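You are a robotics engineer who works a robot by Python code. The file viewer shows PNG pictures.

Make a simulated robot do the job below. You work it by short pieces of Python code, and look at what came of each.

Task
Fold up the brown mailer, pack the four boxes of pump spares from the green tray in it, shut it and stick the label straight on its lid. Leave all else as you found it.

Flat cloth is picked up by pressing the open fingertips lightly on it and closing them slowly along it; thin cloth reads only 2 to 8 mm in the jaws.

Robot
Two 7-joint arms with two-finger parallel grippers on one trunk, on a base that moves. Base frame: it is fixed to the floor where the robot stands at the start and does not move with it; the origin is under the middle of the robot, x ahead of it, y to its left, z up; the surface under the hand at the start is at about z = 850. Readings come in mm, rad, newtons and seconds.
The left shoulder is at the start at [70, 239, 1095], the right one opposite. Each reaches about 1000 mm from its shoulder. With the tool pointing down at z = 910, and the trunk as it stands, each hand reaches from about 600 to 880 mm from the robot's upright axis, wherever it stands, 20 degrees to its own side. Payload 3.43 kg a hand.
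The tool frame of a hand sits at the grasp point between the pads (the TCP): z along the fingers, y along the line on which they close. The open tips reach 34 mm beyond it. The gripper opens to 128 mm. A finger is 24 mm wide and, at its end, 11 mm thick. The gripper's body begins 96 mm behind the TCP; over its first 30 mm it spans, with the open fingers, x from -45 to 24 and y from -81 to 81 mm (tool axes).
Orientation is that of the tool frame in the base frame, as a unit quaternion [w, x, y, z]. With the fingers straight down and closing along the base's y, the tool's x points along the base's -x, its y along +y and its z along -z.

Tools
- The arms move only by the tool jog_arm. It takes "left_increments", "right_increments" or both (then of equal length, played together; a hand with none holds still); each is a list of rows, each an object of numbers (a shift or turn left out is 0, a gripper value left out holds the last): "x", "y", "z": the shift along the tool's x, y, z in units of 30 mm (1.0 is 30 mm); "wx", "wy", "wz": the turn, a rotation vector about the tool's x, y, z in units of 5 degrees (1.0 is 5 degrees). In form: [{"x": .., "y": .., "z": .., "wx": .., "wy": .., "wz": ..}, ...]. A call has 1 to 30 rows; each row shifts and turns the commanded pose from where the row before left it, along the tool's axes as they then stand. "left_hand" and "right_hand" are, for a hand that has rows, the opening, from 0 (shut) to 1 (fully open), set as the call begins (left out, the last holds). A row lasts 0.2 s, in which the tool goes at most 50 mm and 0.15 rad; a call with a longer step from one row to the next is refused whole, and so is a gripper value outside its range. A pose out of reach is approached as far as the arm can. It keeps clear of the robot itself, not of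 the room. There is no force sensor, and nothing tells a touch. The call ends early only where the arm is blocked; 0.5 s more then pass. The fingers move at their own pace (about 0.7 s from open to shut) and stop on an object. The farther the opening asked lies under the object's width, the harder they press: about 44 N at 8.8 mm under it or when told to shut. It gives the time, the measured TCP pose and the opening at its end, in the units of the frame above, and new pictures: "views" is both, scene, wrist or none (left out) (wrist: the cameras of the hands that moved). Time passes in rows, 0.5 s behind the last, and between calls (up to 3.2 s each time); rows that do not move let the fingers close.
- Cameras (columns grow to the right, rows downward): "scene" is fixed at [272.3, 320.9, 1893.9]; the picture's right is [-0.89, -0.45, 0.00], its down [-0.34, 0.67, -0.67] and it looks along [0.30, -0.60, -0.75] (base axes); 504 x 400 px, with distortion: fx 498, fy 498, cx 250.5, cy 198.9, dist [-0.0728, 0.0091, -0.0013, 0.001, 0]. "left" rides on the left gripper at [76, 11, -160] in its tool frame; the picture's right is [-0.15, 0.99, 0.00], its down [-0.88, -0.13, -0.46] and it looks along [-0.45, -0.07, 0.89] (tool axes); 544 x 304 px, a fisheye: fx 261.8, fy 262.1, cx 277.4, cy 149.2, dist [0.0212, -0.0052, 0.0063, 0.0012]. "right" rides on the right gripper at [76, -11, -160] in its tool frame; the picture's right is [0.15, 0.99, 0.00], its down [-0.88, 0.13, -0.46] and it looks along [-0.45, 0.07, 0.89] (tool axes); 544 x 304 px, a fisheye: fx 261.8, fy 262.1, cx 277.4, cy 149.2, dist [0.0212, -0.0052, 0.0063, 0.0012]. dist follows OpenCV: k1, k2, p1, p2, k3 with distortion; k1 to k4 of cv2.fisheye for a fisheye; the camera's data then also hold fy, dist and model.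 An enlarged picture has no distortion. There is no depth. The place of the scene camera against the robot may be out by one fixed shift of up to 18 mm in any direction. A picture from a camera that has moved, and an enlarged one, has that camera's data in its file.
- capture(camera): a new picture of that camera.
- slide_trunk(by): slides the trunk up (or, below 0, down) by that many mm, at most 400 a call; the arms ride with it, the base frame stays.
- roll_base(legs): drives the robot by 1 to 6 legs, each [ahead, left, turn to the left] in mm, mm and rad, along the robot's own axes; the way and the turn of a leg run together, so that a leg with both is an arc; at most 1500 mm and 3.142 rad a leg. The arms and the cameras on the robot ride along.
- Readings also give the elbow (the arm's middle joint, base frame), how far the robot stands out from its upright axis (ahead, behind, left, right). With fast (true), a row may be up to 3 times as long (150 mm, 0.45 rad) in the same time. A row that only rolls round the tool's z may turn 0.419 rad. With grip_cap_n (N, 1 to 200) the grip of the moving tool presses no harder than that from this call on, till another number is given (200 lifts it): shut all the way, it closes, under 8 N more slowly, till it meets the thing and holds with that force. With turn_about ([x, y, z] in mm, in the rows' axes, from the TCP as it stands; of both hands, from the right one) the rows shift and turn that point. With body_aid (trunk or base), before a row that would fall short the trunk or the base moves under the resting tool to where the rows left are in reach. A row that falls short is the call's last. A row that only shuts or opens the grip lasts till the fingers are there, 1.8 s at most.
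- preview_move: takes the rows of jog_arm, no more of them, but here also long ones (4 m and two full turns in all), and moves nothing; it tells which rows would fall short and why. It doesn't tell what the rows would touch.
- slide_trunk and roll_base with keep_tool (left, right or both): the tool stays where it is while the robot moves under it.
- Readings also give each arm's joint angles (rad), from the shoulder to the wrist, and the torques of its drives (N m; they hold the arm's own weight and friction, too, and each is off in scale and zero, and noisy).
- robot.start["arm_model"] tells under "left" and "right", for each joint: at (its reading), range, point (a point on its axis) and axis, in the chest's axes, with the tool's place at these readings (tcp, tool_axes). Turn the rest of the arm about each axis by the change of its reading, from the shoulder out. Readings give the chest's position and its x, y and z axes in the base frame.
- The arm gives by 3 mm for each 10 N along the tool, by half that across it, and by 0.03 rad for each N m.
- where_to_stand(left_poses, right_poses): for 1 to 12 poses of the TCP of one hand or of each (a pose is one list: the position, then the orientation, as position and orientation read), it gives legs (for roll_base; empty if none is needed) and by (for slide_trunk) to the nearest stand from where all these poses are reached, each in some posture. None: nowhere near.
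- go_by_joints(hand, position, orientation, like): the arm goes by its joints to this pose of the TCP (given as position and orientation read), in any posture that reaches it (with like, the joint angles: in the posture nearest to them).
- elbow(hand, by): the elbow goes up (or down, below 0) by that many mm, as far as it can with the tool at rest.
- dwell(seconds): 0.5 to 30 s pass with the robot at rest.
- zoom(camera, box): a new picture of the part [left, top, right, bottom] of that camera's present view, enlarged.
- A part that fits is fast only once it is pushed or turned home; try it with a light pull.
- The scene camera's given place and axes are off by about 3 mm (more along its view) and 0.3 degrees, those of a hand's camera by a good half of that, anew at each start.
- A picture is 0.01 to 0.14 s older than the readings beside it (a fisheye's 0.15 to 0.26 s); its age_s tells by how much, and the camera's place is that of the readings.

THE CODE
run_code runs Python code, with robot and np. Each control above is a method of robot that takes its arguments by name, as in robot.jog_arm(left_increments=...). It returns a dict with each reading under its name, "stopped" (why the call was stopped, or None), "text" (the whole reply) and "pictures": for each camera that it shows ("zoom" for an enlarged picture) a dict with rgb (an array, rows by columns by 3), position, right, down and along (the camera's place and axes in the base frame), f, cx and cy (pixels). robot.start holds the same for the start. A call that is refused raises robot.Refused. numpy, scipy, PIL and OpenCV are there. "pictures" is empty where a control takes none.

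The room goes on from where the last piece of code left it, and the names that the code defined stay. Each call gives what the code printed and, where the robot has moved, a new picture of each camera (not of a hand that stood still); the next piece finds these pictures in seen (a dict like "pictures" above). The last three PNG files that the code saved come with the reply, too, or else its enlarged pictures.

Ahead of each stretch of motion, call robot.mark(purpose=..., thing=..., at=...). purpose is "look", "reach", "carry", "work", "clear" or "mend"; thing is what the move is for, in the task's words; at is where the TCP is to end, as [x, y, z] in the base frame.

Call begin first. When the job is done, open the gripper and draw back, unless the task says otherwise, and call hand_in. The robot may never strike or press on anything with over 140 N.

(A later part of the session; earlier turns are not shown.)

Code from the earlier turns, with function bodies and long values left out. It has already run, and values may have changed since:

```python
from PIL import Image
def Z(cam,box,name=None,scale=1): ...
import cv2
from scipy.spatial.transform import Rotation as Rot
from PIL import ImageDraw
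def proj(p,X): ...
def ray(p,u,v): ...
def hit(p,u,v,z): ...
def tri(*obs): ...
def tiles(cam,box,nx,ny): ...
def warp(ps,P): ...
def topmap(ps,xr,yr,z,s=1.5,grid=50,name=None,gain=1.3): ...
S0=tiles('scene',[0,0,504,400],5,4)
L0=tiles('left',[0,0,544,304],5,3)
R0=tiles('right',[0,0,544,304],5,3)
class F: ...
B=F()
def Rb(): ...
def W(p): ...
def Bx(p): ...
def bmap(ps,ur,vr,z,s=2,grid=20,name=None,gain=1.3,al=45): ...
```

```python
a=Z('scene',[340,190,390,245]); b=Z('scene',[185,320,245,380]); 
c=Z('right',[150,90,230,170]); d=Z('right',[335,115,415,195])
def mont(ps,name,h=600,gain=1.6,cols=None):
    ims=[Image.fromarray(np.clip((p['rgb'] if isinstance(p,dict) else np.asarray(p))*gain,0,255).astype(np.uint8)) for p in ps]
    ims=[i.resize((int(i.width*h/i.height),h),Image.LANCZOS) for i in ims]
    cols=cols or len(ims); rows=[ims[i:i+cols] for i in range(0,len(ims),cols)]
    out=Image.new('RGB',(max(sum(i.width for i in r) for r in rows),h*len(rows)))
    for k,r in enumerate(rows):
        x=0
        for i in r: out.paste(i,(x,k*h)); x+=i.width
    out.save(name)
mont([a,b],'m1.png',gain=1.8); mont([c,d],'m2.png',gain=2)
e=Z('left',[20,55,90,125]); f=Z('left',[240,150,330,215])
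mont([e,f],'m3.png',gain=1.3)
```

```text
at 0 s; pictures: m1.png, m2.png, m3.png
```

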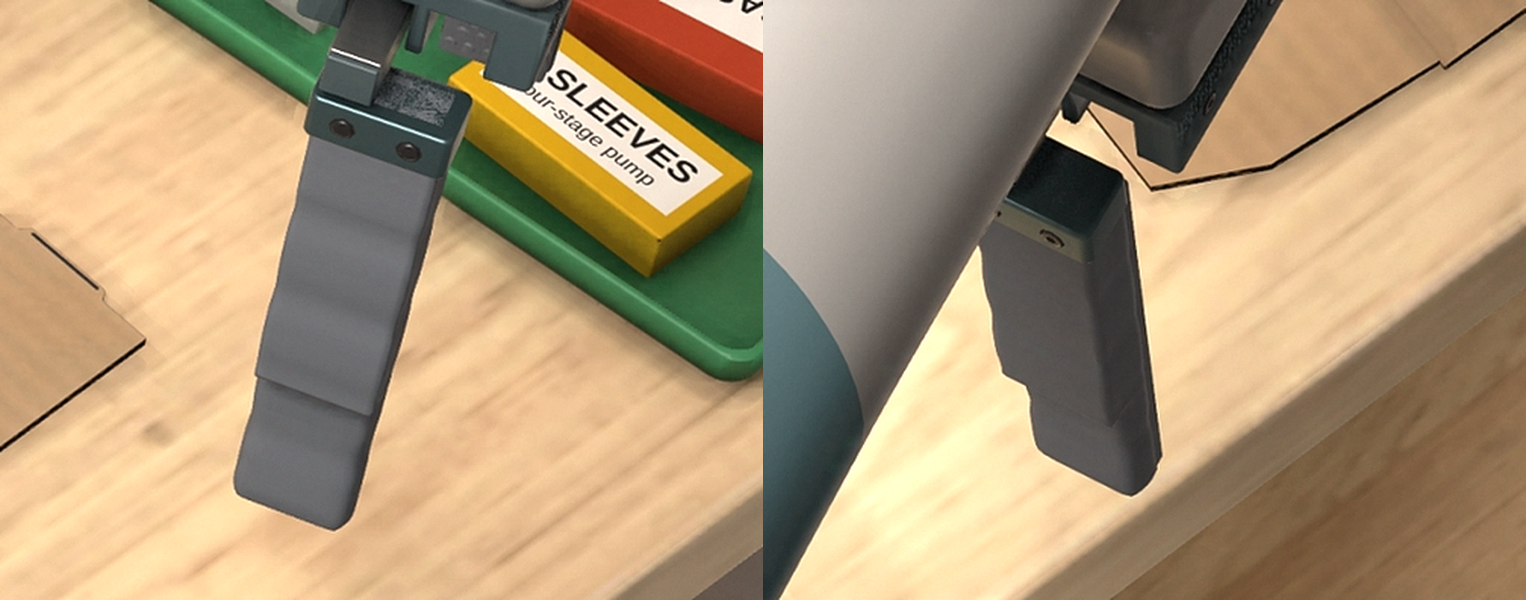

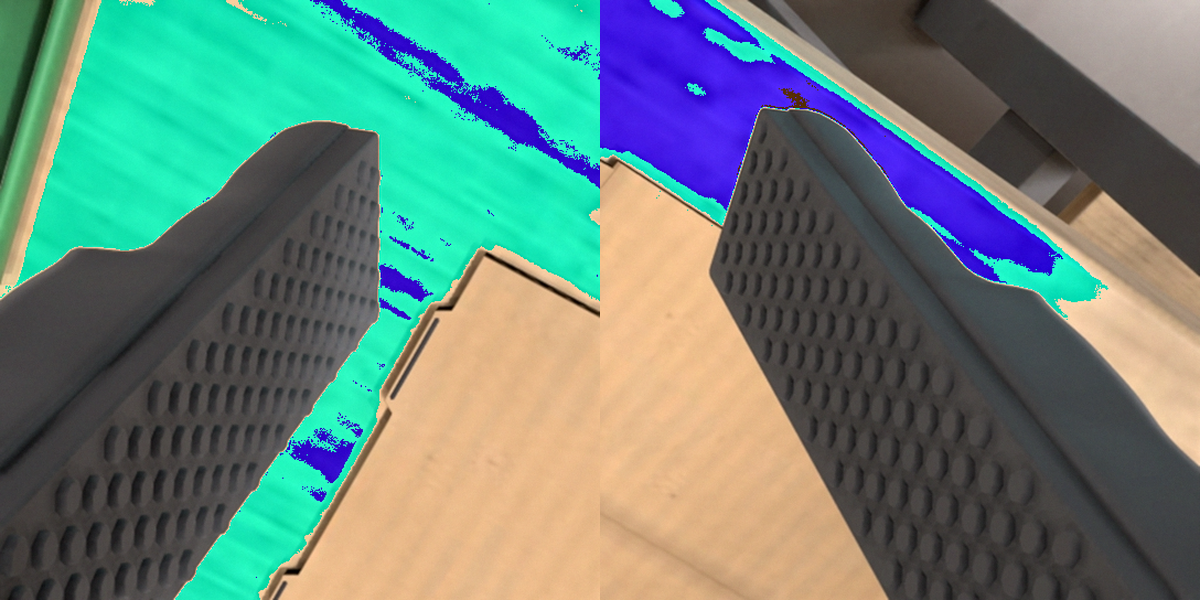

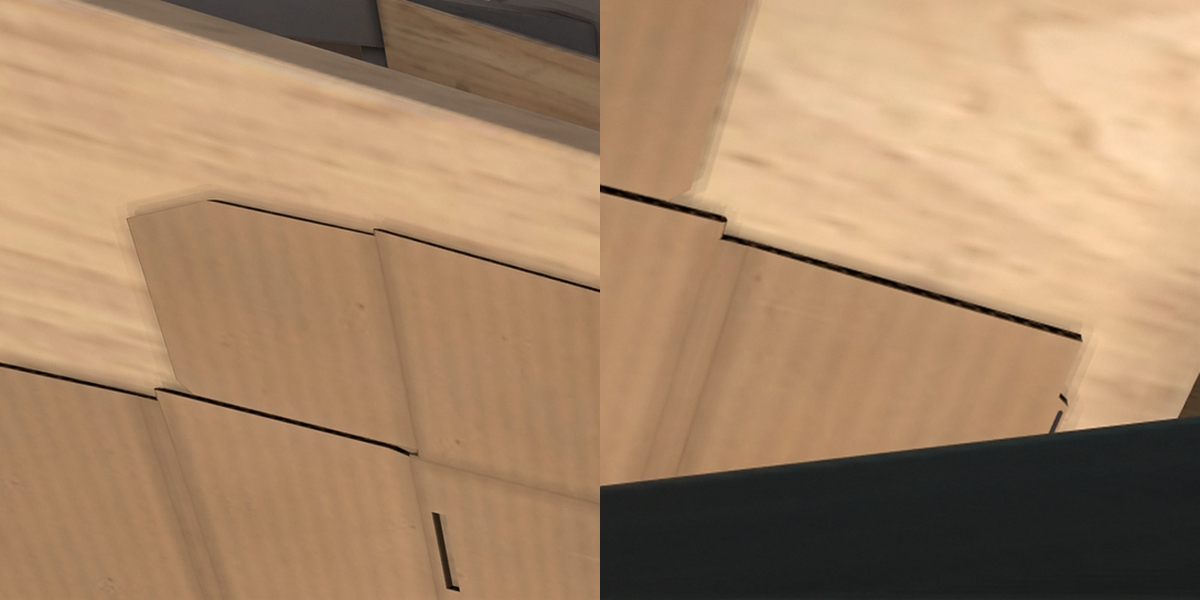

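```python
def q2R(q): return Rot.from_quat([q[1],q[2],q[3],q[0]]).as_matrix()
def R2q(R):
    q=Rot.from_matrix(R).as_quat(); return [float(q[3]),float(q[0]),float(q[1]),float(q[2])]
def mont(ps,name,h=600,gain=1.5,cols=None):
    ims=[Image.fromarray(np.clip((p['rgb'] if isinstance(p,dict) else np.asarray(p)).astype(float)*gain,0,255).astype(np.uint8)) for p in ps]
    ims=[i.resize((int(i.width*h/i.height),h),Image.LANCZOS) for i in ims]
    cols=cols or len(ims); rows=[ims[i:i+cols] for i in range(0,len(ims),cols)]
    out=Image.new('RGB',(max(sum(i.width for i in r) for r in rows),h*len(rows)))
    for k,r in enumerate(rows):
        x=0
        for i in r: out.paste(i,(x,k*h)); x+=i.width
    out.save(name)
st=robot.start
def padpts(st,h):
    R=q2R(st[h+'_orientation']); p=np.array(st[h+'_position']); w=st[h+'_grip_width']/2
    return np.array([p+R@np.array([x,y,34]) for y in(-w,w) for x in (12,-12)])
def draw(p,pts=None,lines=None,s=1,col=(255,0,0),gain=1.0):
    im=Image.fromarray(np.clip(p['rgb'].astype(float)*gain,0,255).astype(np.uint8))
    if s!=1: im=im.resize((int(im.width*s),int(im.height*s)),Image.LANCZOS)
    d=ImageDraw.Draw(im)
    if pts is not None:
        for u,v in (proj(p,pts)+.5)*s-.5: d.ellipse([u-2,v-2,u+2,v+2],outline=col)
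    if lines is not None:
        for l in lines:
            l=np.asarray(l,float); q=np.concatenate([np.linspace(l[i],l[i+1],6) for i in range(len(l)-1)])
            uv=(proj(p,q)+.5)*s-.5; d.line([tuple(x) for x in uv],fill=col,width=1)
    return im
g=Z('left',[160,110,240,190]); hh=Z('left',[335,85,415,165])
mont([draw(c,padpts(st,'right')),draw(d,padpts(st,'right')),draw(g,padpts(st,'left')),draw(hh,padpts(st,'left'))],'m1.png',h=544,cols=2)
mont([draw(a,padpts(st,'right')),draw(b,padpts(st,'left'))],'m2.png',h=792)
print(c['rgb'].shape,a['rgb'].shape,c['f'],a['f'])
for p,h in((c,'right'),(d,'right'),(g,'left'),(hh,'left'),(a,'right'),(b,'left')): print(proj(p,padpts(st,h)).tolist())
```

```text
(544, 544, 3) (396, 504, 3) 1542.9 3558.1
[[341.17461728906113, 104.68338542760131], [340.8470692052693, 276.4878329057146], [1310.089755196769, 239.48570568116034], [1261.1422918129977, 397.73987516934056]]
[[-815.737674283176, -53.49421610622798], [-816.0594904347219, 115.30373705474936], [136.22191969847813, 78.94912906997925], [88.13101313067796, 234.43392751908962]]
[[276.38170910924214, 100.96735360707154], [327.5942334777462, 266.06459695884746], [1283.859715854075, -42.727851827334064], [1284.5615710518723, 136.59775117247565]]
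[[-796.1169843985608, 273.28397120656643], [-748.56249748495, 426.58855431892977], [139.39830757878383, 139.85270901747555], [140.05003026245288, 306.36934037444166]]
[[355.9160002799756, 73.54336702637245], [286.66196291386075, 49.6688568972904], [235.45771349656627, 346.0793104358342], [162.27995395235155, 318.8270552496698]]
[[462.8748992589767, -22.71391641251853], [397.5178521985881, -52.45817793091521], [270.73544487746784, 319.1977950623657], [201.68758004712032, 284.56728135849335]]
at 0 s; pictures: m1.png
```

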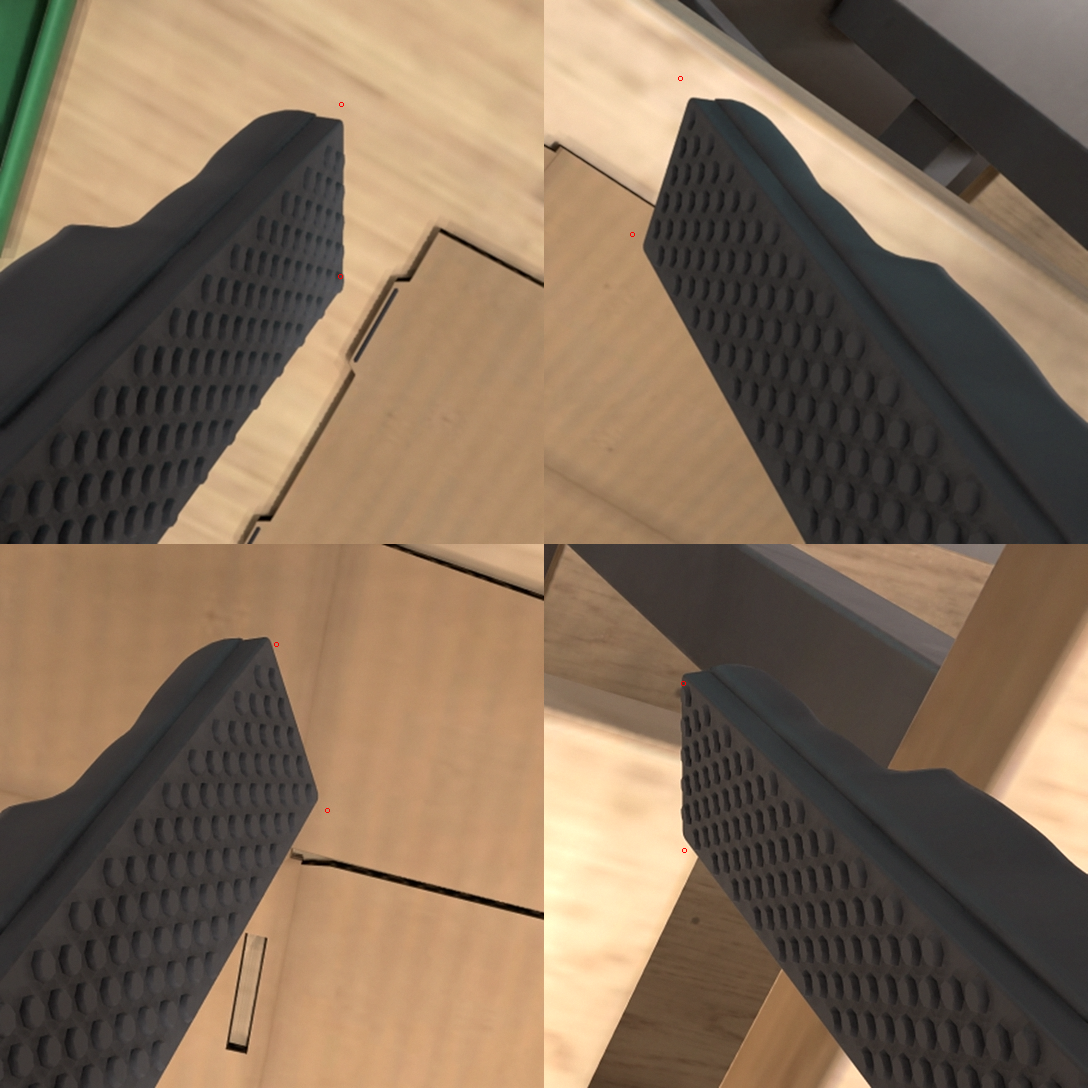

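```python
from scipy.optimize import least_squares
CAL={'scene':np.zeros(6),'left':np.zeros(6),'right':np.zeros(6)}
def corr(p,x):
    if isinstance(x,str): x=CAL[x]
    if isinstance(p,list): return [corr(q,x) for q in p]
    R=np.stack([p['right'],p['down'],p['along']],1)
    U_,_,Vt=np.linalg.svd(R); R=U_@Vt
    R2=R@Rot.from_rotvec(np.radians(x[3:])).as_matrix()
    q=dict(p); q['position']=p['position']+R@x[:3]; q['right'],q['down'],q['along']=R2.T
    return q
def gray_hp(im):
    g=cv2.cvtColor(im,cv2.COLOR_RGB2GRAY).astype(np.float32); g=np.log(g+10)
    return cv2.GaussianBlur(g,(0,0),1.2)-cv2.GaussianBlur(g,(0,0),8)
def patch(ps,cu,cv_,half,z,s=3):
    us=cu+np.arange(-half*s,half*s+1)/s; vs=cv_-np.arange(-half*s,half*s+1)/s
    U,V=np.meshgrid(us,vs); P=W(np.stack([U,V,np.full(U.shape,z)],-1))
    C=W([cu,cv_,z]); best=None
    for p in (ps if isinstance(ps,list) else [ps]):
        uv=proj(p,C);H,Wd=p['rgb'].shape[:2]; sc=min(uv[0],Wd-uv[0],uv[1],H-uv[1])
        if (C-p['position'])@p['along']>0 and (best is None or sc>best[0]): best=(sc,p)
    return warp(best[1],P),best[1]
def match(A,Bs,cu,cv_,z=3,half=14,sr=14,s=3):
    a,pa=patch(A,cu,cv_,half,z,s); b,pb=patch(Bs,cu,cv_,half+sr,z,s)
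    if (a.sum(-1)==0).mean()>0.01: return None
    r=cv2.matchTemplate(gray_hp(b),gray_hp(a),cv2.TM_CCOEFF_NORMED)
    j,i=np.unravel_index(r.argmax(),r.shape)
    if not(0<i<r.shape[1]-1 and 0<j<r.shape[0]-1): return None
    di=(r[j,i-1]-r[j,i+1])/(2*(r[j,i-1]-2*r[j,i]+r[j,i+1])); dj=(r[j-1,i]-r[j+1,i])/(2*(r[j-1,i]-2*r[j,i]+r[j+1,i]))
    du=(i+di)/s-sr; dv=-((j+dj)/s-sr)
    return r.max(),du,dv,(pa,proj(pa,W([cu,cv_,z]))),(pb,proj(pb,W([cu+du,cv_+dv,z])))
M=[]
cand=[(-3,-150),(115,-155),(162,-152),(187,-138),(116,-82),(196,-82),(276,-77),(112,-30),(112,-60),(112,50),(112,20),(118,72),(186,72),(110,149),(288,177),(295,66),(254,-99),(-190,-138),(-166,-150),(-119,-155),(278,-45),(278,35),(287,203)]
for nm,A,Bs in(('LS',L0,S0),('LR',L0,R0),('RS',R0,S0)):
    for cu,cv_ in cand:
        m=match(A,Bs,cu,cv_+(5 if nm[0]=='R' else 0))
        if m and m[0]>0.55: M.append((nm,cu,cv_,m)); print(nm,cu,cv_,np.round(m[:3],2).tolist())
mont([draw(a,padpts(st,'right')),draw(b,padpts(st,'left'))],'m2.png',h=792,gain=1.7)
```

```text
LS -3 -150 [0.71, 4.31, 6.99]
LS 115 -155 [0.9, 5.22, 6.82]
LS 162 -152 [0.88, 6.22, 6.76]
LS 187 -138 [0.78, 6.09, 6.52]
LS 116 -82 [0.97, 6.2, 7.73]
LS 196 -82 [0.97, 6.85, 7.65]
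LS 276 -77 [0.91, 8.16, 7.66]
LS 112 -30 [0.87, 6.1, 8.52]
LS 112 -60 [0.87, 6.15, 7.72]
LS 112 50 [0.88, 6.34, 9.6]
LS 112 20 [0.9, 6.38, 8.75]
LS 118 72 [0.8, 6.16, 9.66]
LS 186 72 [0.97, 6.55, 9.24]
LS 288 177 [0.93, 10.48, 12.07]
LS 295 66 [0.93, 10.35, 10.07]
LS 254 -99 [0.88, 9.09, 7.41]
LS -166 -150 [0.93, 2.53, 7.36]
LS 278 -45 [0.97, 7.59, 7.8]
LS 278 35 [0.96, 7.47, 8.4]
LR 115 -155 [0.65, -1.89, 4.27]
LR 162 -152 [0.56, 1.89, 4.32]
LR 187 -138 [0.69, 1.28, 3.91]
LR 116 -82 [0.8, 0.14, 4.96]
LR 196 -82 [0.81, 1.17, 4.57]
LR 112 -30 [0.79, -2.9, 5.26]
LR 112 -60 [0.96, -3.11, 5.02]
LR 254 -99 [0.89, 4.43, 4.34]
LR 278 35 [0.66, 1.11, 5.03]
RS 115 -155 [0.77, 3.92, 2.34]
RS 162 -152 [0.71, 4.44, 2.38]
RS 187 -138 [0.78, 4.64, 2.43]
RS 116 -82 [0.79, 4.93, 2.87]
RS 196 -82 [0.84, 5.15, 3.05]
RS 112 -30 [0.66, 9.25, 2.97]
RS 112 -60 [0.87, 9.36, 2.69]
RS 254 -99 [0.93, 4.82, 2.97]
RS 278 35 [0.62, 6.34, 3.46]
at 0 s; pictures: none, as the robot has not moved
```

View /workdir/runs/start0/m2.png

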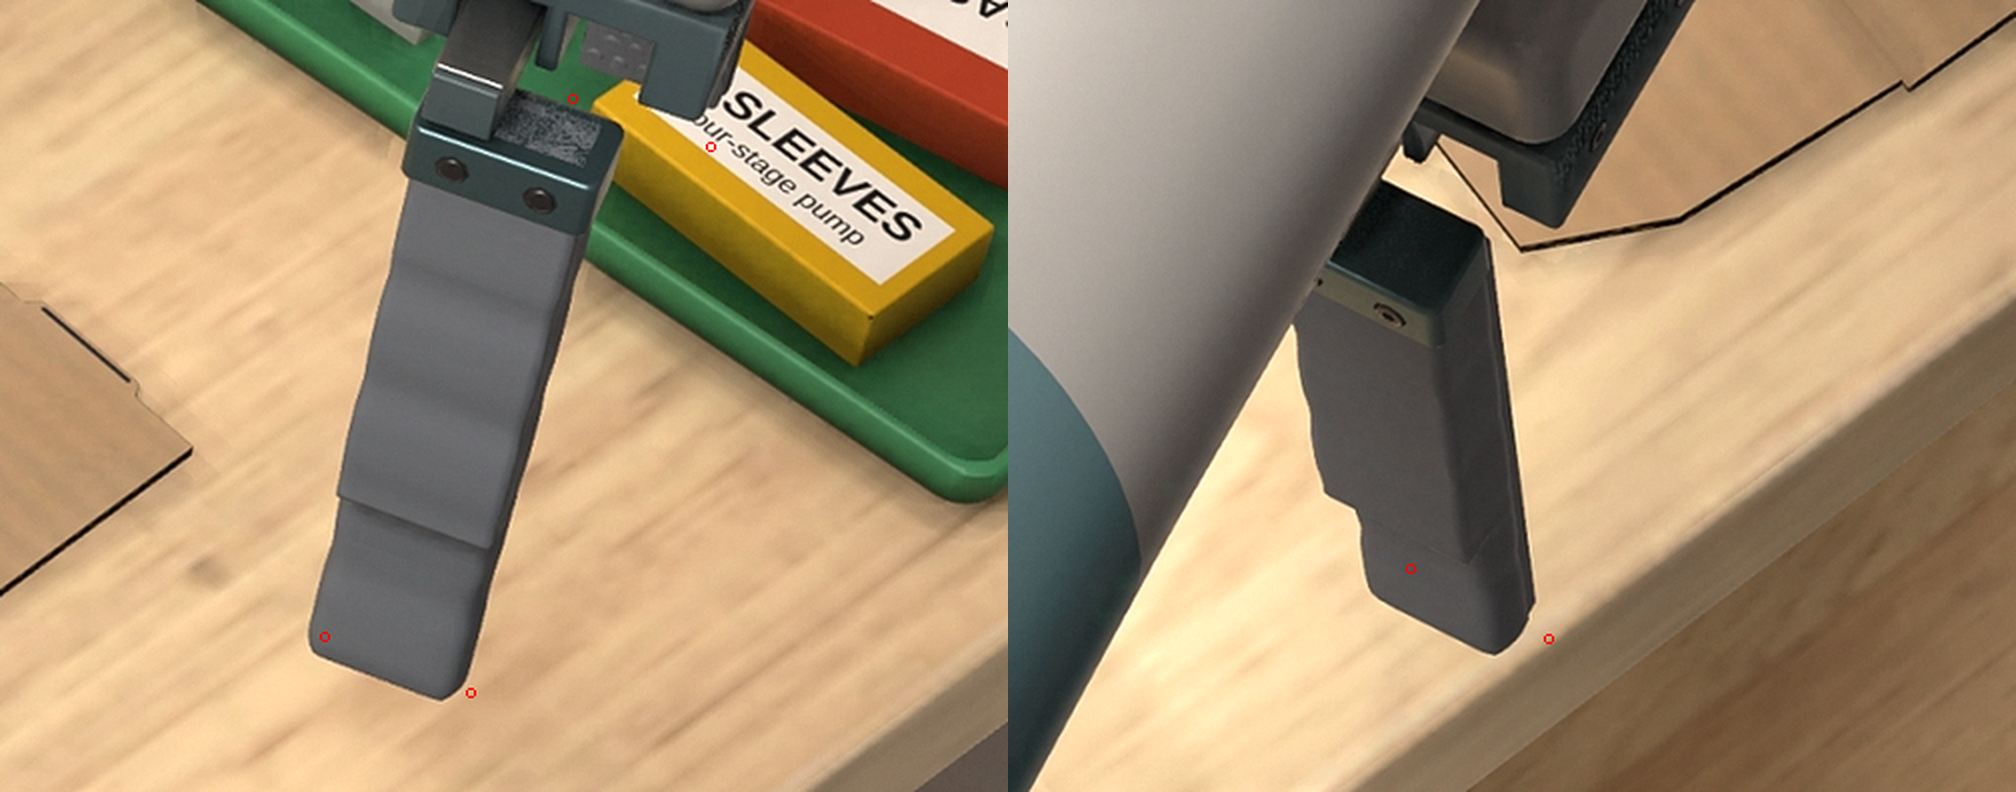

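```python
PR=padpts(st,'right');PL=padpts(st,'left')
tipobs=[('right',c,PR[0],(342.5,120.5)),('right',c,PR[1],(343,288)),('right',d,PR[2],(145,98)),('right',d,PR[3],(99,246)),
('left',g,PL[0],(269,93)),('left',g,PL[1],(318,254)),('left',hh,PL[2],(138,132)),('left',hh,PL[3],(139,291)),('scene',b,PL[2],(263.5,301.5))]
cn={'L':'left','R':'right','S':'scene'}
use=[m for m in M if not (m[1]==112 and 'R' in m[0]) and not(m[1]==115 and m[0]=='LR')]
def res(x):
    C={'scene':x[0:6],'left':x[6:12],'right':x[12:18]}; zt=x[18]; r=[]
    for cam,p,X,uv in tipobs:
        q=corr(p,C[cam]); dist=np.linalg.norm(X-q['position'])
        r+=list((proj(q,X)-uv)/q['f']*dist/(0.4 if cam!='scene' else 1.0))
    for nm,cu,cv_,m in use:
        z=zt+(0 if (cu,cv_) in((288,177),(295,66),(254,-99)) else 1.2)
        (pa,ua),(pb,ub)=m[3],m[4]
        r+=list((hit(corr(pa,C[cn[nm[0]]]),*ua,z)-hit(corr(pb,C[cn[nm[1]]]),*ub,z))[:2]/0.6)
    r+=list(x[0:3]/8)+list(x[3:6]/0.25)+list(x[6:9]/1.5)+list(x[9:12]/0.17)+list(x[12:15]/1.5)+list(x[15:18]/0.17)
    return np.array(r)
x0=np.zeros(19);x0[18]=851
s_=least_squares(res,x0,loss='soft_l1'); x=s_.x
with np.printoptions(precision=2): print(x[:6],x[6:12],x[12:18],x[18]); print(s_.fun)
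print(np.sqrt(np.diag(np.linalg.inv(s_.jac.T@s_.jac))))
CAL={'scene':x[0:6],'left':x[6:12],'right':x[12:18]}
B.o[2]=x[18]
bmap(corr(S0,'scene'),(-320,320),(-220,420),1.5,2,name='m1.png')
bmap(corr(L0,'left'),(-320,320),(-220,260),1.5,2,name='m2.png');
```

```text
[ 2.26  1.61  0.47 -0.24 -0.15 -0.19] [ 0.35  1.38  1.13  0.02  0.06 -0.08] [-0.61 -1.39  1.32  0.19 -0.02 -0.06] 848.0276324358148
[ 0.49 -0.65  0.07  1.   -0.17 -1.49 -1.2   1.37  0.1  -1.36  0.99  0.57  0.05 -1.06 -0.16  2.18  1.49 -0.92  0.07  0.5  -0.42 -0.26 -0.12  0.32  0.1  -0.71
  0.09  0.73 -0.24  0.18 -0.18  0.56 -0.22  0.4   0.5   0.39 -0.27  0.27  0.5   0.21 -0.15 -0.42  0.01 -1.43 -0.08  0.53  0.21  0.85  0.25  1.1   0.04  0.86
 -0.23 -0.76  0.2  -1.81 -0.14  0.89  0.11 -0.61 -1.15 -0.9  -0.3  -0.54  0.89  0.93  0.09 -1.46  0.2  -0.93  0.21 -0.45  0.15 -0.49  0.33 -0.01 -0.25 -0.11
 -0.34  0.4  -0.04 -0.31  0.28  0.2   0.06 -0.96 -0.6  -0.77  0.23  0.92  0.75  0.1   0.36 -0.49 -0.41 -0.93  0.88  1.13 -0.14 -0.32]
[3.6 3.7 2.2 0.2 0.2 0.1 0.4 0.5 0.6 0.1 0.1 0.1 0.6 0.9 0.6 0.2 0.1 0.1 0.9]
at 0 s; pictures: m1.png, m2.png
```

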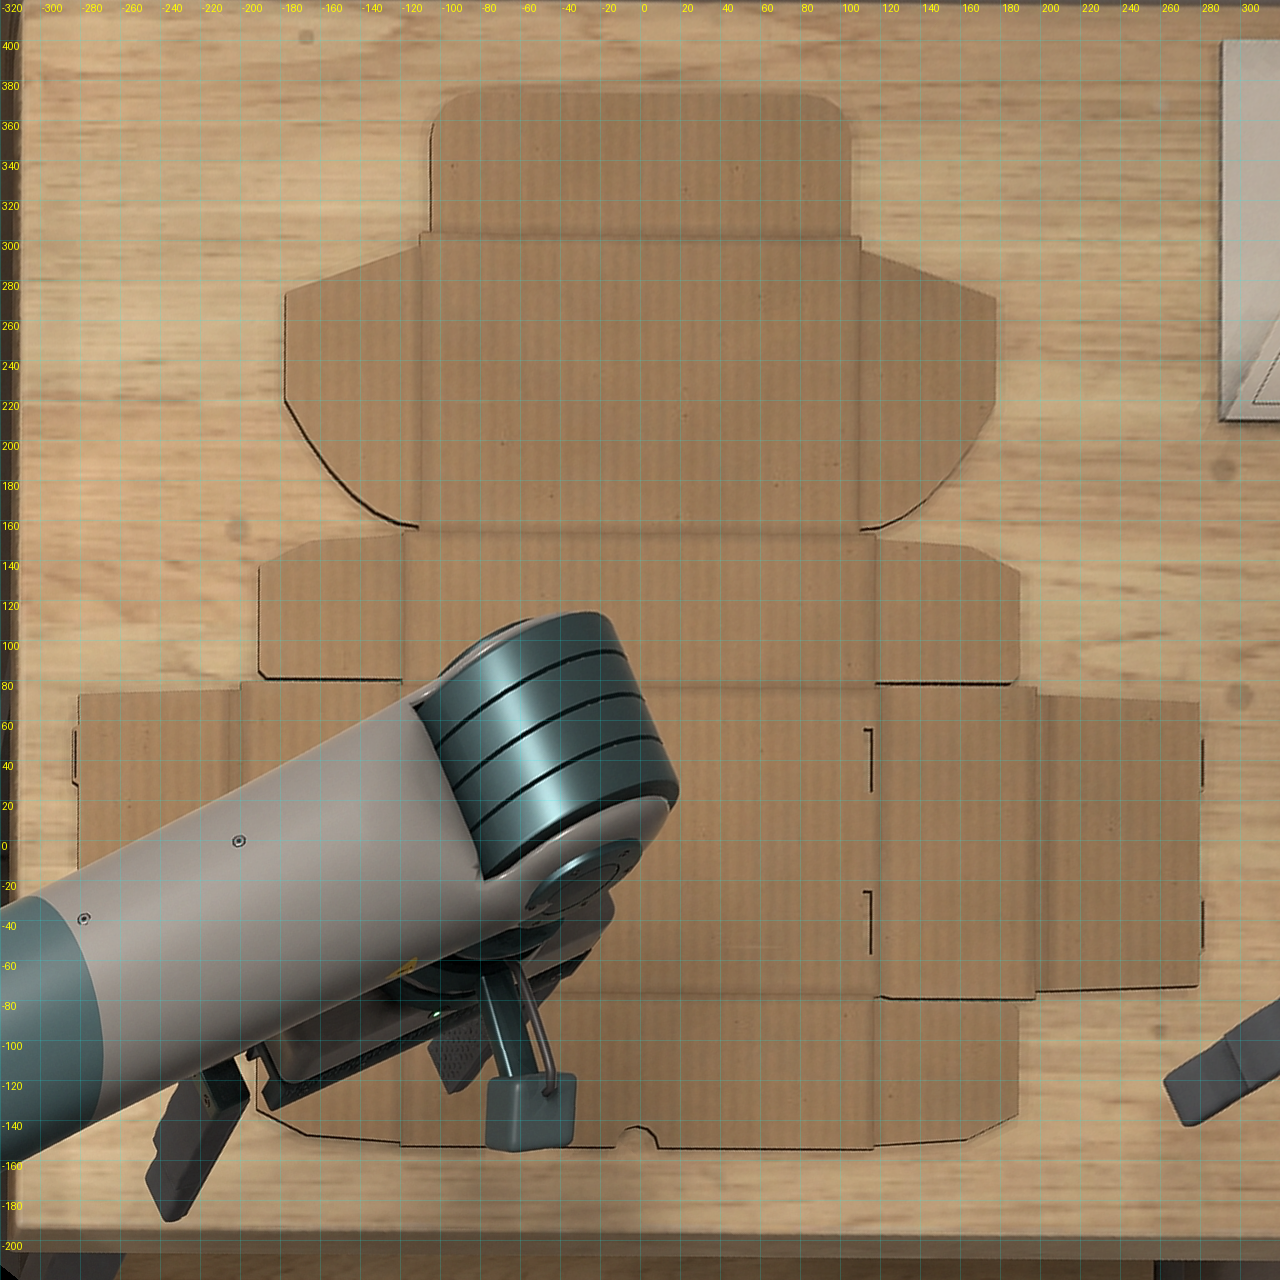

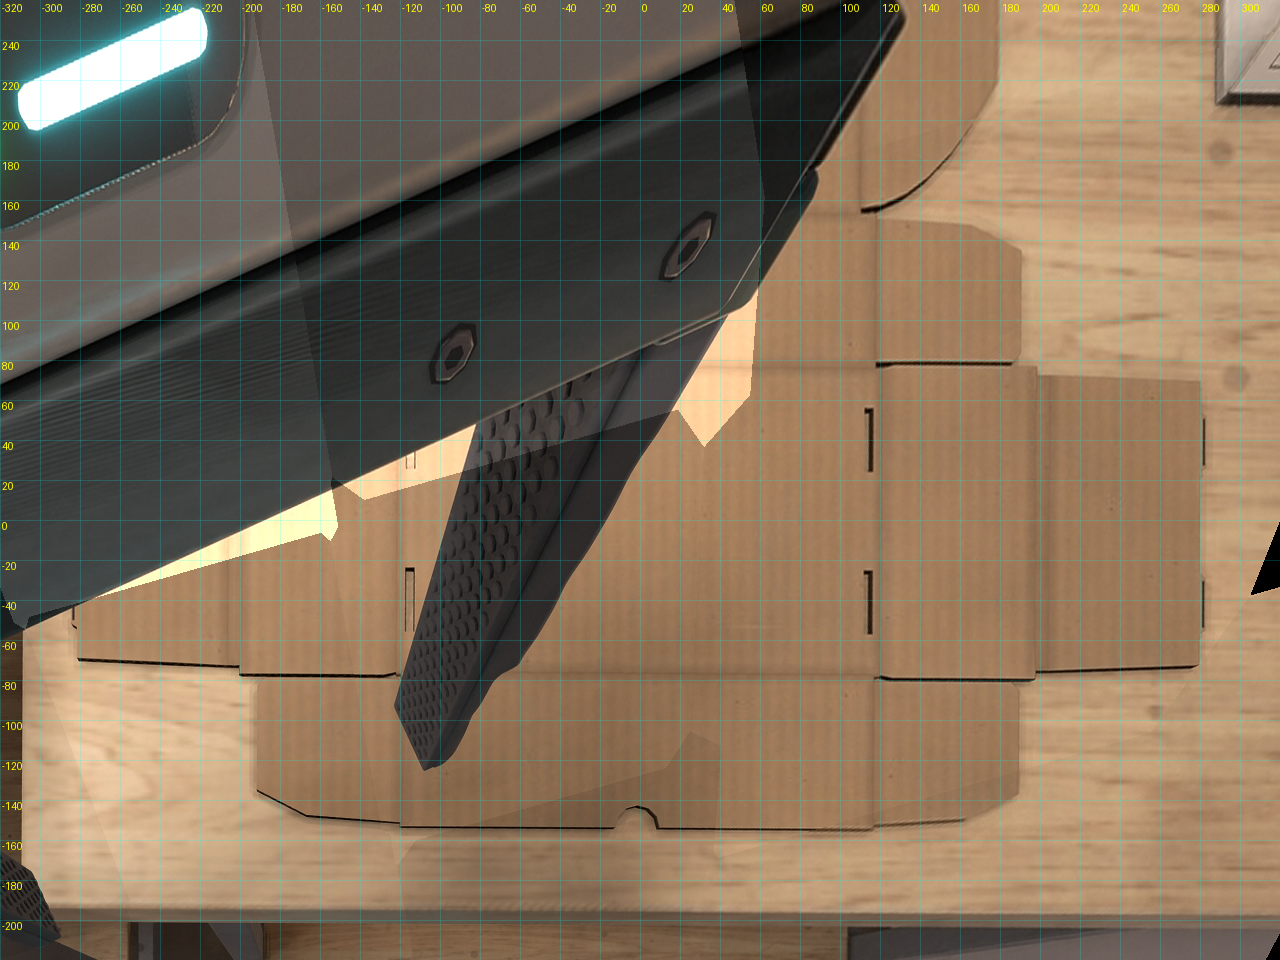

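```python
B.o=W([-1.0,0,0]); B.a=np.radians(-24.85)
print(B.o, Bx([0,0,0]))
AM=robot.start['arm_model']
def fk(h,q):
    m=AM[h]; R=np.eye(3); t=np.zeros(3); pts=[]; axs=[]
    for i in range(7):
        ax=np.array(m['axis'][i]); ax=ax/np.linalg.norm(ax); p=np.array(m['point'][i])
        pts.append(R@p+t); axs.append(R@ax)
        Ri=Rot.from_rotvec(ax*(q[i]-m['at'][i])).as_matrix()
        t=t+R@(p-Ri@p); R=R@Ri
    T=np.array(m['tool_axes']).T; U_,_,Vt=np.linalg.svd(T)
    return R@np.array(m['tcp'])+t, R@(U_@Vt), np.array(pts), np.array(axs)
def ik(h,p,R,q0,it=120):
    rg=np.array(AM[h]['range']); q=np.array(q0,float); mid=rg.mean(1); hw=(rg[:,1]-rg[:,0])/2
    for k in range(it):
        pp,RR,pts,axs=fk(h,q)
        e=np.r_[(p-pp)/300,Rot.from_matrix(R@RR.T).as_rotvec()]
        J=np.r_[np.cross(axs,pp-pts).T/300,axs.T]
        Ji=J.T@np.linalg.inv(J@J.T+1e-4*np.eye(6))
        dq=Ji@e
        if k<it-15: dq+=(np.eye(7)-Ji@J)@(-0.25*((q-mid)/hw)**5)
        q=np.clip(q+dq*min(1,0.3/max(abs(dq).max(),1e-9)),rg[:,0],rg[:,1])
    return q,np.linalg.norm(e[:3])*300+np.linalg.norm(e[3:])*300,np.minimum(q-rg[:,0],rg[:,1]-q).min()
def ori(roll=0,pitch=0,lean=0):
    """box frame. roll 0: camera toward the robot, closing along u; roll +90: camera to the right(+u). pitch>0: hand leans toward robot; lean>0: hand leans to the right"""
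    R0=np.array([[0,-1,0],[-1,0,0],[0,0,-1.]]).T
    return Rot.from_euler('y',lean,degrees=True).as_matrix()@Rot.from_euler('x',pitch,degrees=True).as_matrix()@Rot.from_euler('z',roll,degrees=True).as_matrix()@R0
def tcp(pt,R,off): return np.asarray(pt,float)-R@np.asarray(off,float)
C2B=np.array([[0,-1,0],[1,0,0],[0,0,1.]])
def reach(h,p,R,u0,v0,dz,q0=None):
    ch=np.array([u0,v0+3,1094.7+dz-B.o[2]])
    q,e,mg=ik(h,C2B.T@(np.array(p)-ch),C2B.T@R,AM[h]['at'] if q0 is None else q0)
    return q,e,mg,C2B@fk(h,q)[2][3]+ch
poses={'R lid':('right',[124,232,34],ori(-90)),'R lid top':('right',[124,-100,220],ori(-90)),'R front':('right',[85,-130,34],ori(-90,4)),
'R side':('right',[250,0,34],ori(0)),'R side top':('right',[90,0,190],ori(0)),'R ear':('right',[190,95,64],ori(0,0,45)),'R press':('right',[117,0,54],ori(0)),
'R box1':('right',[470,-100,50],ori(0)),'R box2':('right',[420,100,50],ori(-40)),'R label':('right',[600,60,110],ori(-90,80)),
'L pin':('left',[0,-14,30],ori(0,45)),'L pin2':('left',[-70,0,30],ori(0,0,-35)),'L side':('left',[-250,0,34],ori(0)),'L ear':('left',[-190,95,64],ori(0,0,-45))}
for v0,dz in((-560,0),(-560,100),(-560,180),(-530,150)):
    print('---',v0,dz)
    for k,(h,p,R) in poses.items():
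        q,e,mg,el=reach(h,p,R,0,v0,dz); print(f'{k:11s} err {e:5.1f} margin {mg:.2f}',q,el)
bmap(corr(S0,'scene'),(-600,900),(-500,520),0,0.9,grid=50,name='m1.png')
bmap(corr(S0,'scene'),(-400,1100),(-900,300),-848,0.8,grid=50,name='m2.png');
```

```text
[ 611.4 -321.1  848. ] [ -34.4 -689.7 -848. ]
--- -560 0
R lid       err 336.1 margin 0.00 [-1.2  2.6  1.   1.1 -1.1  1.3 -0.9] [ 447.  -141.9  385.8]
R lid top   err  13.1 margin 0.00 [-0.8  2.6  1.2  2.1 -0.9  1.3 -0.3] [ 444.8 -219.7  508.7]
R front     err  74.6 margin 0.00 [-1.2  2.6  1.2  2.3 -1.5  1.2  0.2] [ 444.7 -142.8  391.3]
R side      err   0.0 margin 0.09 [-1.   2.5  0.8  1.9 -1.2  1.1 -2.1] [ 483.3 -187.6  427.3]
R side top  err  85.9 margin 0.00 [-1.   2.6  1.3  1.8 -1.1  1.5 -1.9] [ 443.8 -162.4  432.8]
R ear       err  22.5 margin 0.00 [-1.2  2.4  0.9  1.5 -0.4  0.9 -3. ] [ 512.4 -181.6  363.6]
R press     err  57.6 margin 0.00 [-1.2  2.6  1.1  1.9 -1.3  1.2 -1.9] [ 445.4 -142.4  389.5]
R box1      err   0.0 margin 0.45 [-0.5  2.   0.3  2.1 -1.3  1.2 -2.5] [ 625.4 -380.   394.8]
R box2      err   0.0 margin 0.16 [-1.   2.4  0.6  1.4 -1.   1.1 -2.1] [ 510.2 -201.3  410.3]
R label     err   0.0 margin 0.57 [-0.   0.9  0.5  1.9 -2.2  0.8 -1.6] [ 570.1 -461.3  -22.2]
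L pin       err   0.0 margin 0.26 [ 1.8  0.2 -2.   2.3 -2.3  1.5 -0.9] [-282.2  -75.6  350.6]
L pin2      err   0.0 margin 0.57 [ 1.4  0.7 -1.3  1.9 -1.4  1.1 -2. ] [-502.9 -155.5  182. ]
L side      err   0.0 margin 0.51 [ 1.7  0.8 -1.7  1.9 -1.5  1.5 -2. ] [-535.5 -180.2  291.4]
L ear       err   0.0 margin 0.52 [ 1.2  0.8 -1.   1.5 -1.2  1.4 -2.5] [-526.8 -185.1  146.5]
--- -560 100
R lid       err 390.7 margin 0.00 [-1.2  2.6  0.9  1.1 -1.   1.1 -0.9] [ 449.3 -141.7  481.8]
R lid top   err  15.1 margin 0.00 [-0.9  2.6  1.1  2.2 -1.2  1.2 -0.1] [ 445.5 -180.1  559.5]
R front     err 160.8 margin 0.00 [-1.2  2.6  1.   2.3 -1.8  1.   0.4] [ 447.8 -141.8  484.2]
R side      err   0.0 margin 0.03 [-1.1  2.5  0.7  1.9 -1.4  0.9 -2.1] [ 464.9 -152.   482.3]
R side top  err  84.5 margin 0.00 [-1.2  2.6  1.2  1.9 -1.3  1.3 -1.8] [ 444.4 -143.1  492.5]
R ear       err 171.1 margin 0.00 [-1.2  2.4  0.9  1.5 -0.4  0.7 -3. ] [ 514.8 -183.5  463.1]
R press     err 128.5 margin 0.00 [-1.2  2.6  0.9  1.9 -1.4  1.  -1.8] [ 448.2 -141.8  483.6]
R box1      err   0.0 margin 0.45 [-0.7  2.1  0.2  2.1 -1.5  0.9 -2.5] [ 613.2 -333.6  484.2]
R box2      err   0.0 margin 0.02 [-1.1  2.4  0.5  1.4 -1.   0.9 -2.1] [ 500.1 -173.   468.8]
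R label     err   0.0 margin 0.68 [-0.1  0.7  0.4  1.8 -2.1  0.6 -1.8] [ 538.7 -486.5   41.8]
L pin       err   0.0 margin 0.34 [ 1.6  0.1 -2.1  2.2 -2.5  1.6 -0.9] [-275.2  -62.2  353.5]
L pin2      err   0.0 margin 0.63 [ 1.2  0.7 -1.4  1.9 -1.6  1.  -2.1] [-498.5 -168.7  223.9]
L side      err   0.0 margin 0.59 [ 1.5  0.8 -1.7  1.9 -1.7  1.4 -2. ] [-533.6 -175.9  325.2]
L ear       err   0.0 margin 0.41 [ 1.   0.8 -1.   1.5 -1.3  1.3 -2.6] [-516.  -200.4  187.9]
--- -560 180
R lid       err 455.4 margin 0.00 [-1.2  2.6  0.8  1.2 -1.   0.9 -0.9] [ 451.1 -141.8  559.2]
R lid top   err  21.2 margin 0.00 [-1.1  2.6  1.1  2.2 -1.4  1.2 -0. ] [ 446.1 -149.   583.7]
R front     err 256.2 margin 0.00 [-1.2  2.6  0.8  2.3 -2.   0.9  0.5] [ 450.4 -141.8  560.1]
R side      err  84.4 margin 0.00 [-1.2  2.6  0.5  1.9 -1.5  0.7 -2. ] [ 456.  -142.9  553.8]
R side top  err 123.8 margin 0.00 [-1.2  2.6  1.1  1.9 -1.3  1.2 -1.8] [ 446.1 -142.2  567.7]
R ear       err 300.2 margin 0.00 [-1.2  2.4  0.9  1.6 -0.4  0.7 -3. ] [ 521.5 -189.1  541.5]
R press     err 211.6 margin 0.00 [-1.2  2.6  0.8  1.9 -1.5  0.9 -1.7] [ 450.5 -141.8  560. ]
R box1      err   0.0 margin 0.22 [-0.9  2.2  0.2  2.  -1.5  0.7 -2.4] [ 590.7 -277.6  547.2]
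R box2      err  75.1 margin 0.00 [-1.2  2.6  0.4  1.4 -0.9  0.7 -2.1] [ 465.5 -147.3  548.9]
R label     err   0.0 margin 0.81 [-0.2  0.8  0.3  1.7 -2.   0.3 -1.9] [ 544.  -505.   127.4]
L pin       err   0.0 margin 0.19 [ 1.5  0.1 -2.2  2.1 -2.7  1.6 -0.9] [-274.2  -67.5  359.1]
L pin2      err   0.0 margin 0.72 [ 1.1  0.7 -1.4  1.8 -1.7  1.  -2.2] [-489.2 -179.4  263.7]
L side      err   0.0 margin 0.65 [ 1.4  0.8 -1.7  1.9 -1.8  1.3 -2. ] [-526.  -176.7  353.8]
L ear       err   0.0 margin 0.29 [ 0.9  0.7 -0.9  1.4 -1.4  1.3 -2.7] [-499.7 -211.6  226.1]
--- -530 150
R lid       err 387.8 margin 0.00 [-1.2  2.6  0.8  1.2 -1.1  0.9 -0.8] [ 450.3 -111.8  530.2]
R lid top   err  16.2 margin 0.00 [-1.   2.6  1.1  2.3 -1.3  1.1  0. ] [ 445.8 -133.6  582.6]
R front     err 226.8 margin 0.00 [-1.2  2.6  0.9  2.4 -2.   1.   0.6] [ 449.5 -111.7  531.5]
R side      err  16.3 margin 0.00 [-1.2  2.6  0.6  2.  -1.5  0.7 -1.9] [ 455.7 -112.8  524. ]
R side top  err  88.6 margin 0.00 [-1.2  2.6  1.2  2.  -1.3  1.2 -1.7] [ 445.2 -112.5  539.9]
R ear       err 223.9 margin 0.00 [-1.2  2.3  0.9  1.6 -0.4  0.6 -3. ] [ 530.  -165.8  507.3]
R press     err 162.6 margin 0.00 [-1.2  2.6  0.9  2.  -1.5  0.9 -1.7] [ 449.7 -111.7  531.2]
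R box1      err   0.0 margin 0.38 [-0.8  2.1  0.1  2.1 -1.6  0.8 -2.4] [ 611.3 -292.3  525.6]
R box2      err   5.2 margin 0.00 [-1.2  2.4  0.5  1.5 -1.1  0.8 -2. ] [ 503.3 -142.1  509.1]
R label     err   0.0 margin 0.69 [-0.2  0.7  0.4  1.8 -2.1  0.4 -1.9] [ 534.3 -498.4   89.8]
L pin       err   0.0 margin 0.26 [ 1.5  0.1 -2.2  2.2 -2.6  1.6 -0.8] [-255.5  -32.5  361.5]
L pin2      err   0.0 margin 0.58 [ 1.1  0.7 -1.4  1.9 -1.7  1.  -2. ] [-504.7 -155.7  246.8]
L side      err   0.0 margin 0.52 [ 1.4  0.8 -1.7  2.  -1.8  1.4 -2. ] [-541.  -157.5  340.1]
L ear       err   0.0 margin 0.39 [ 0.9  0.8 -0.9  1.6 -1.4  1.2 -2.6] [-525.  -197.7  208.9]
at 0 s; pictures: m1.png, m2.png
```

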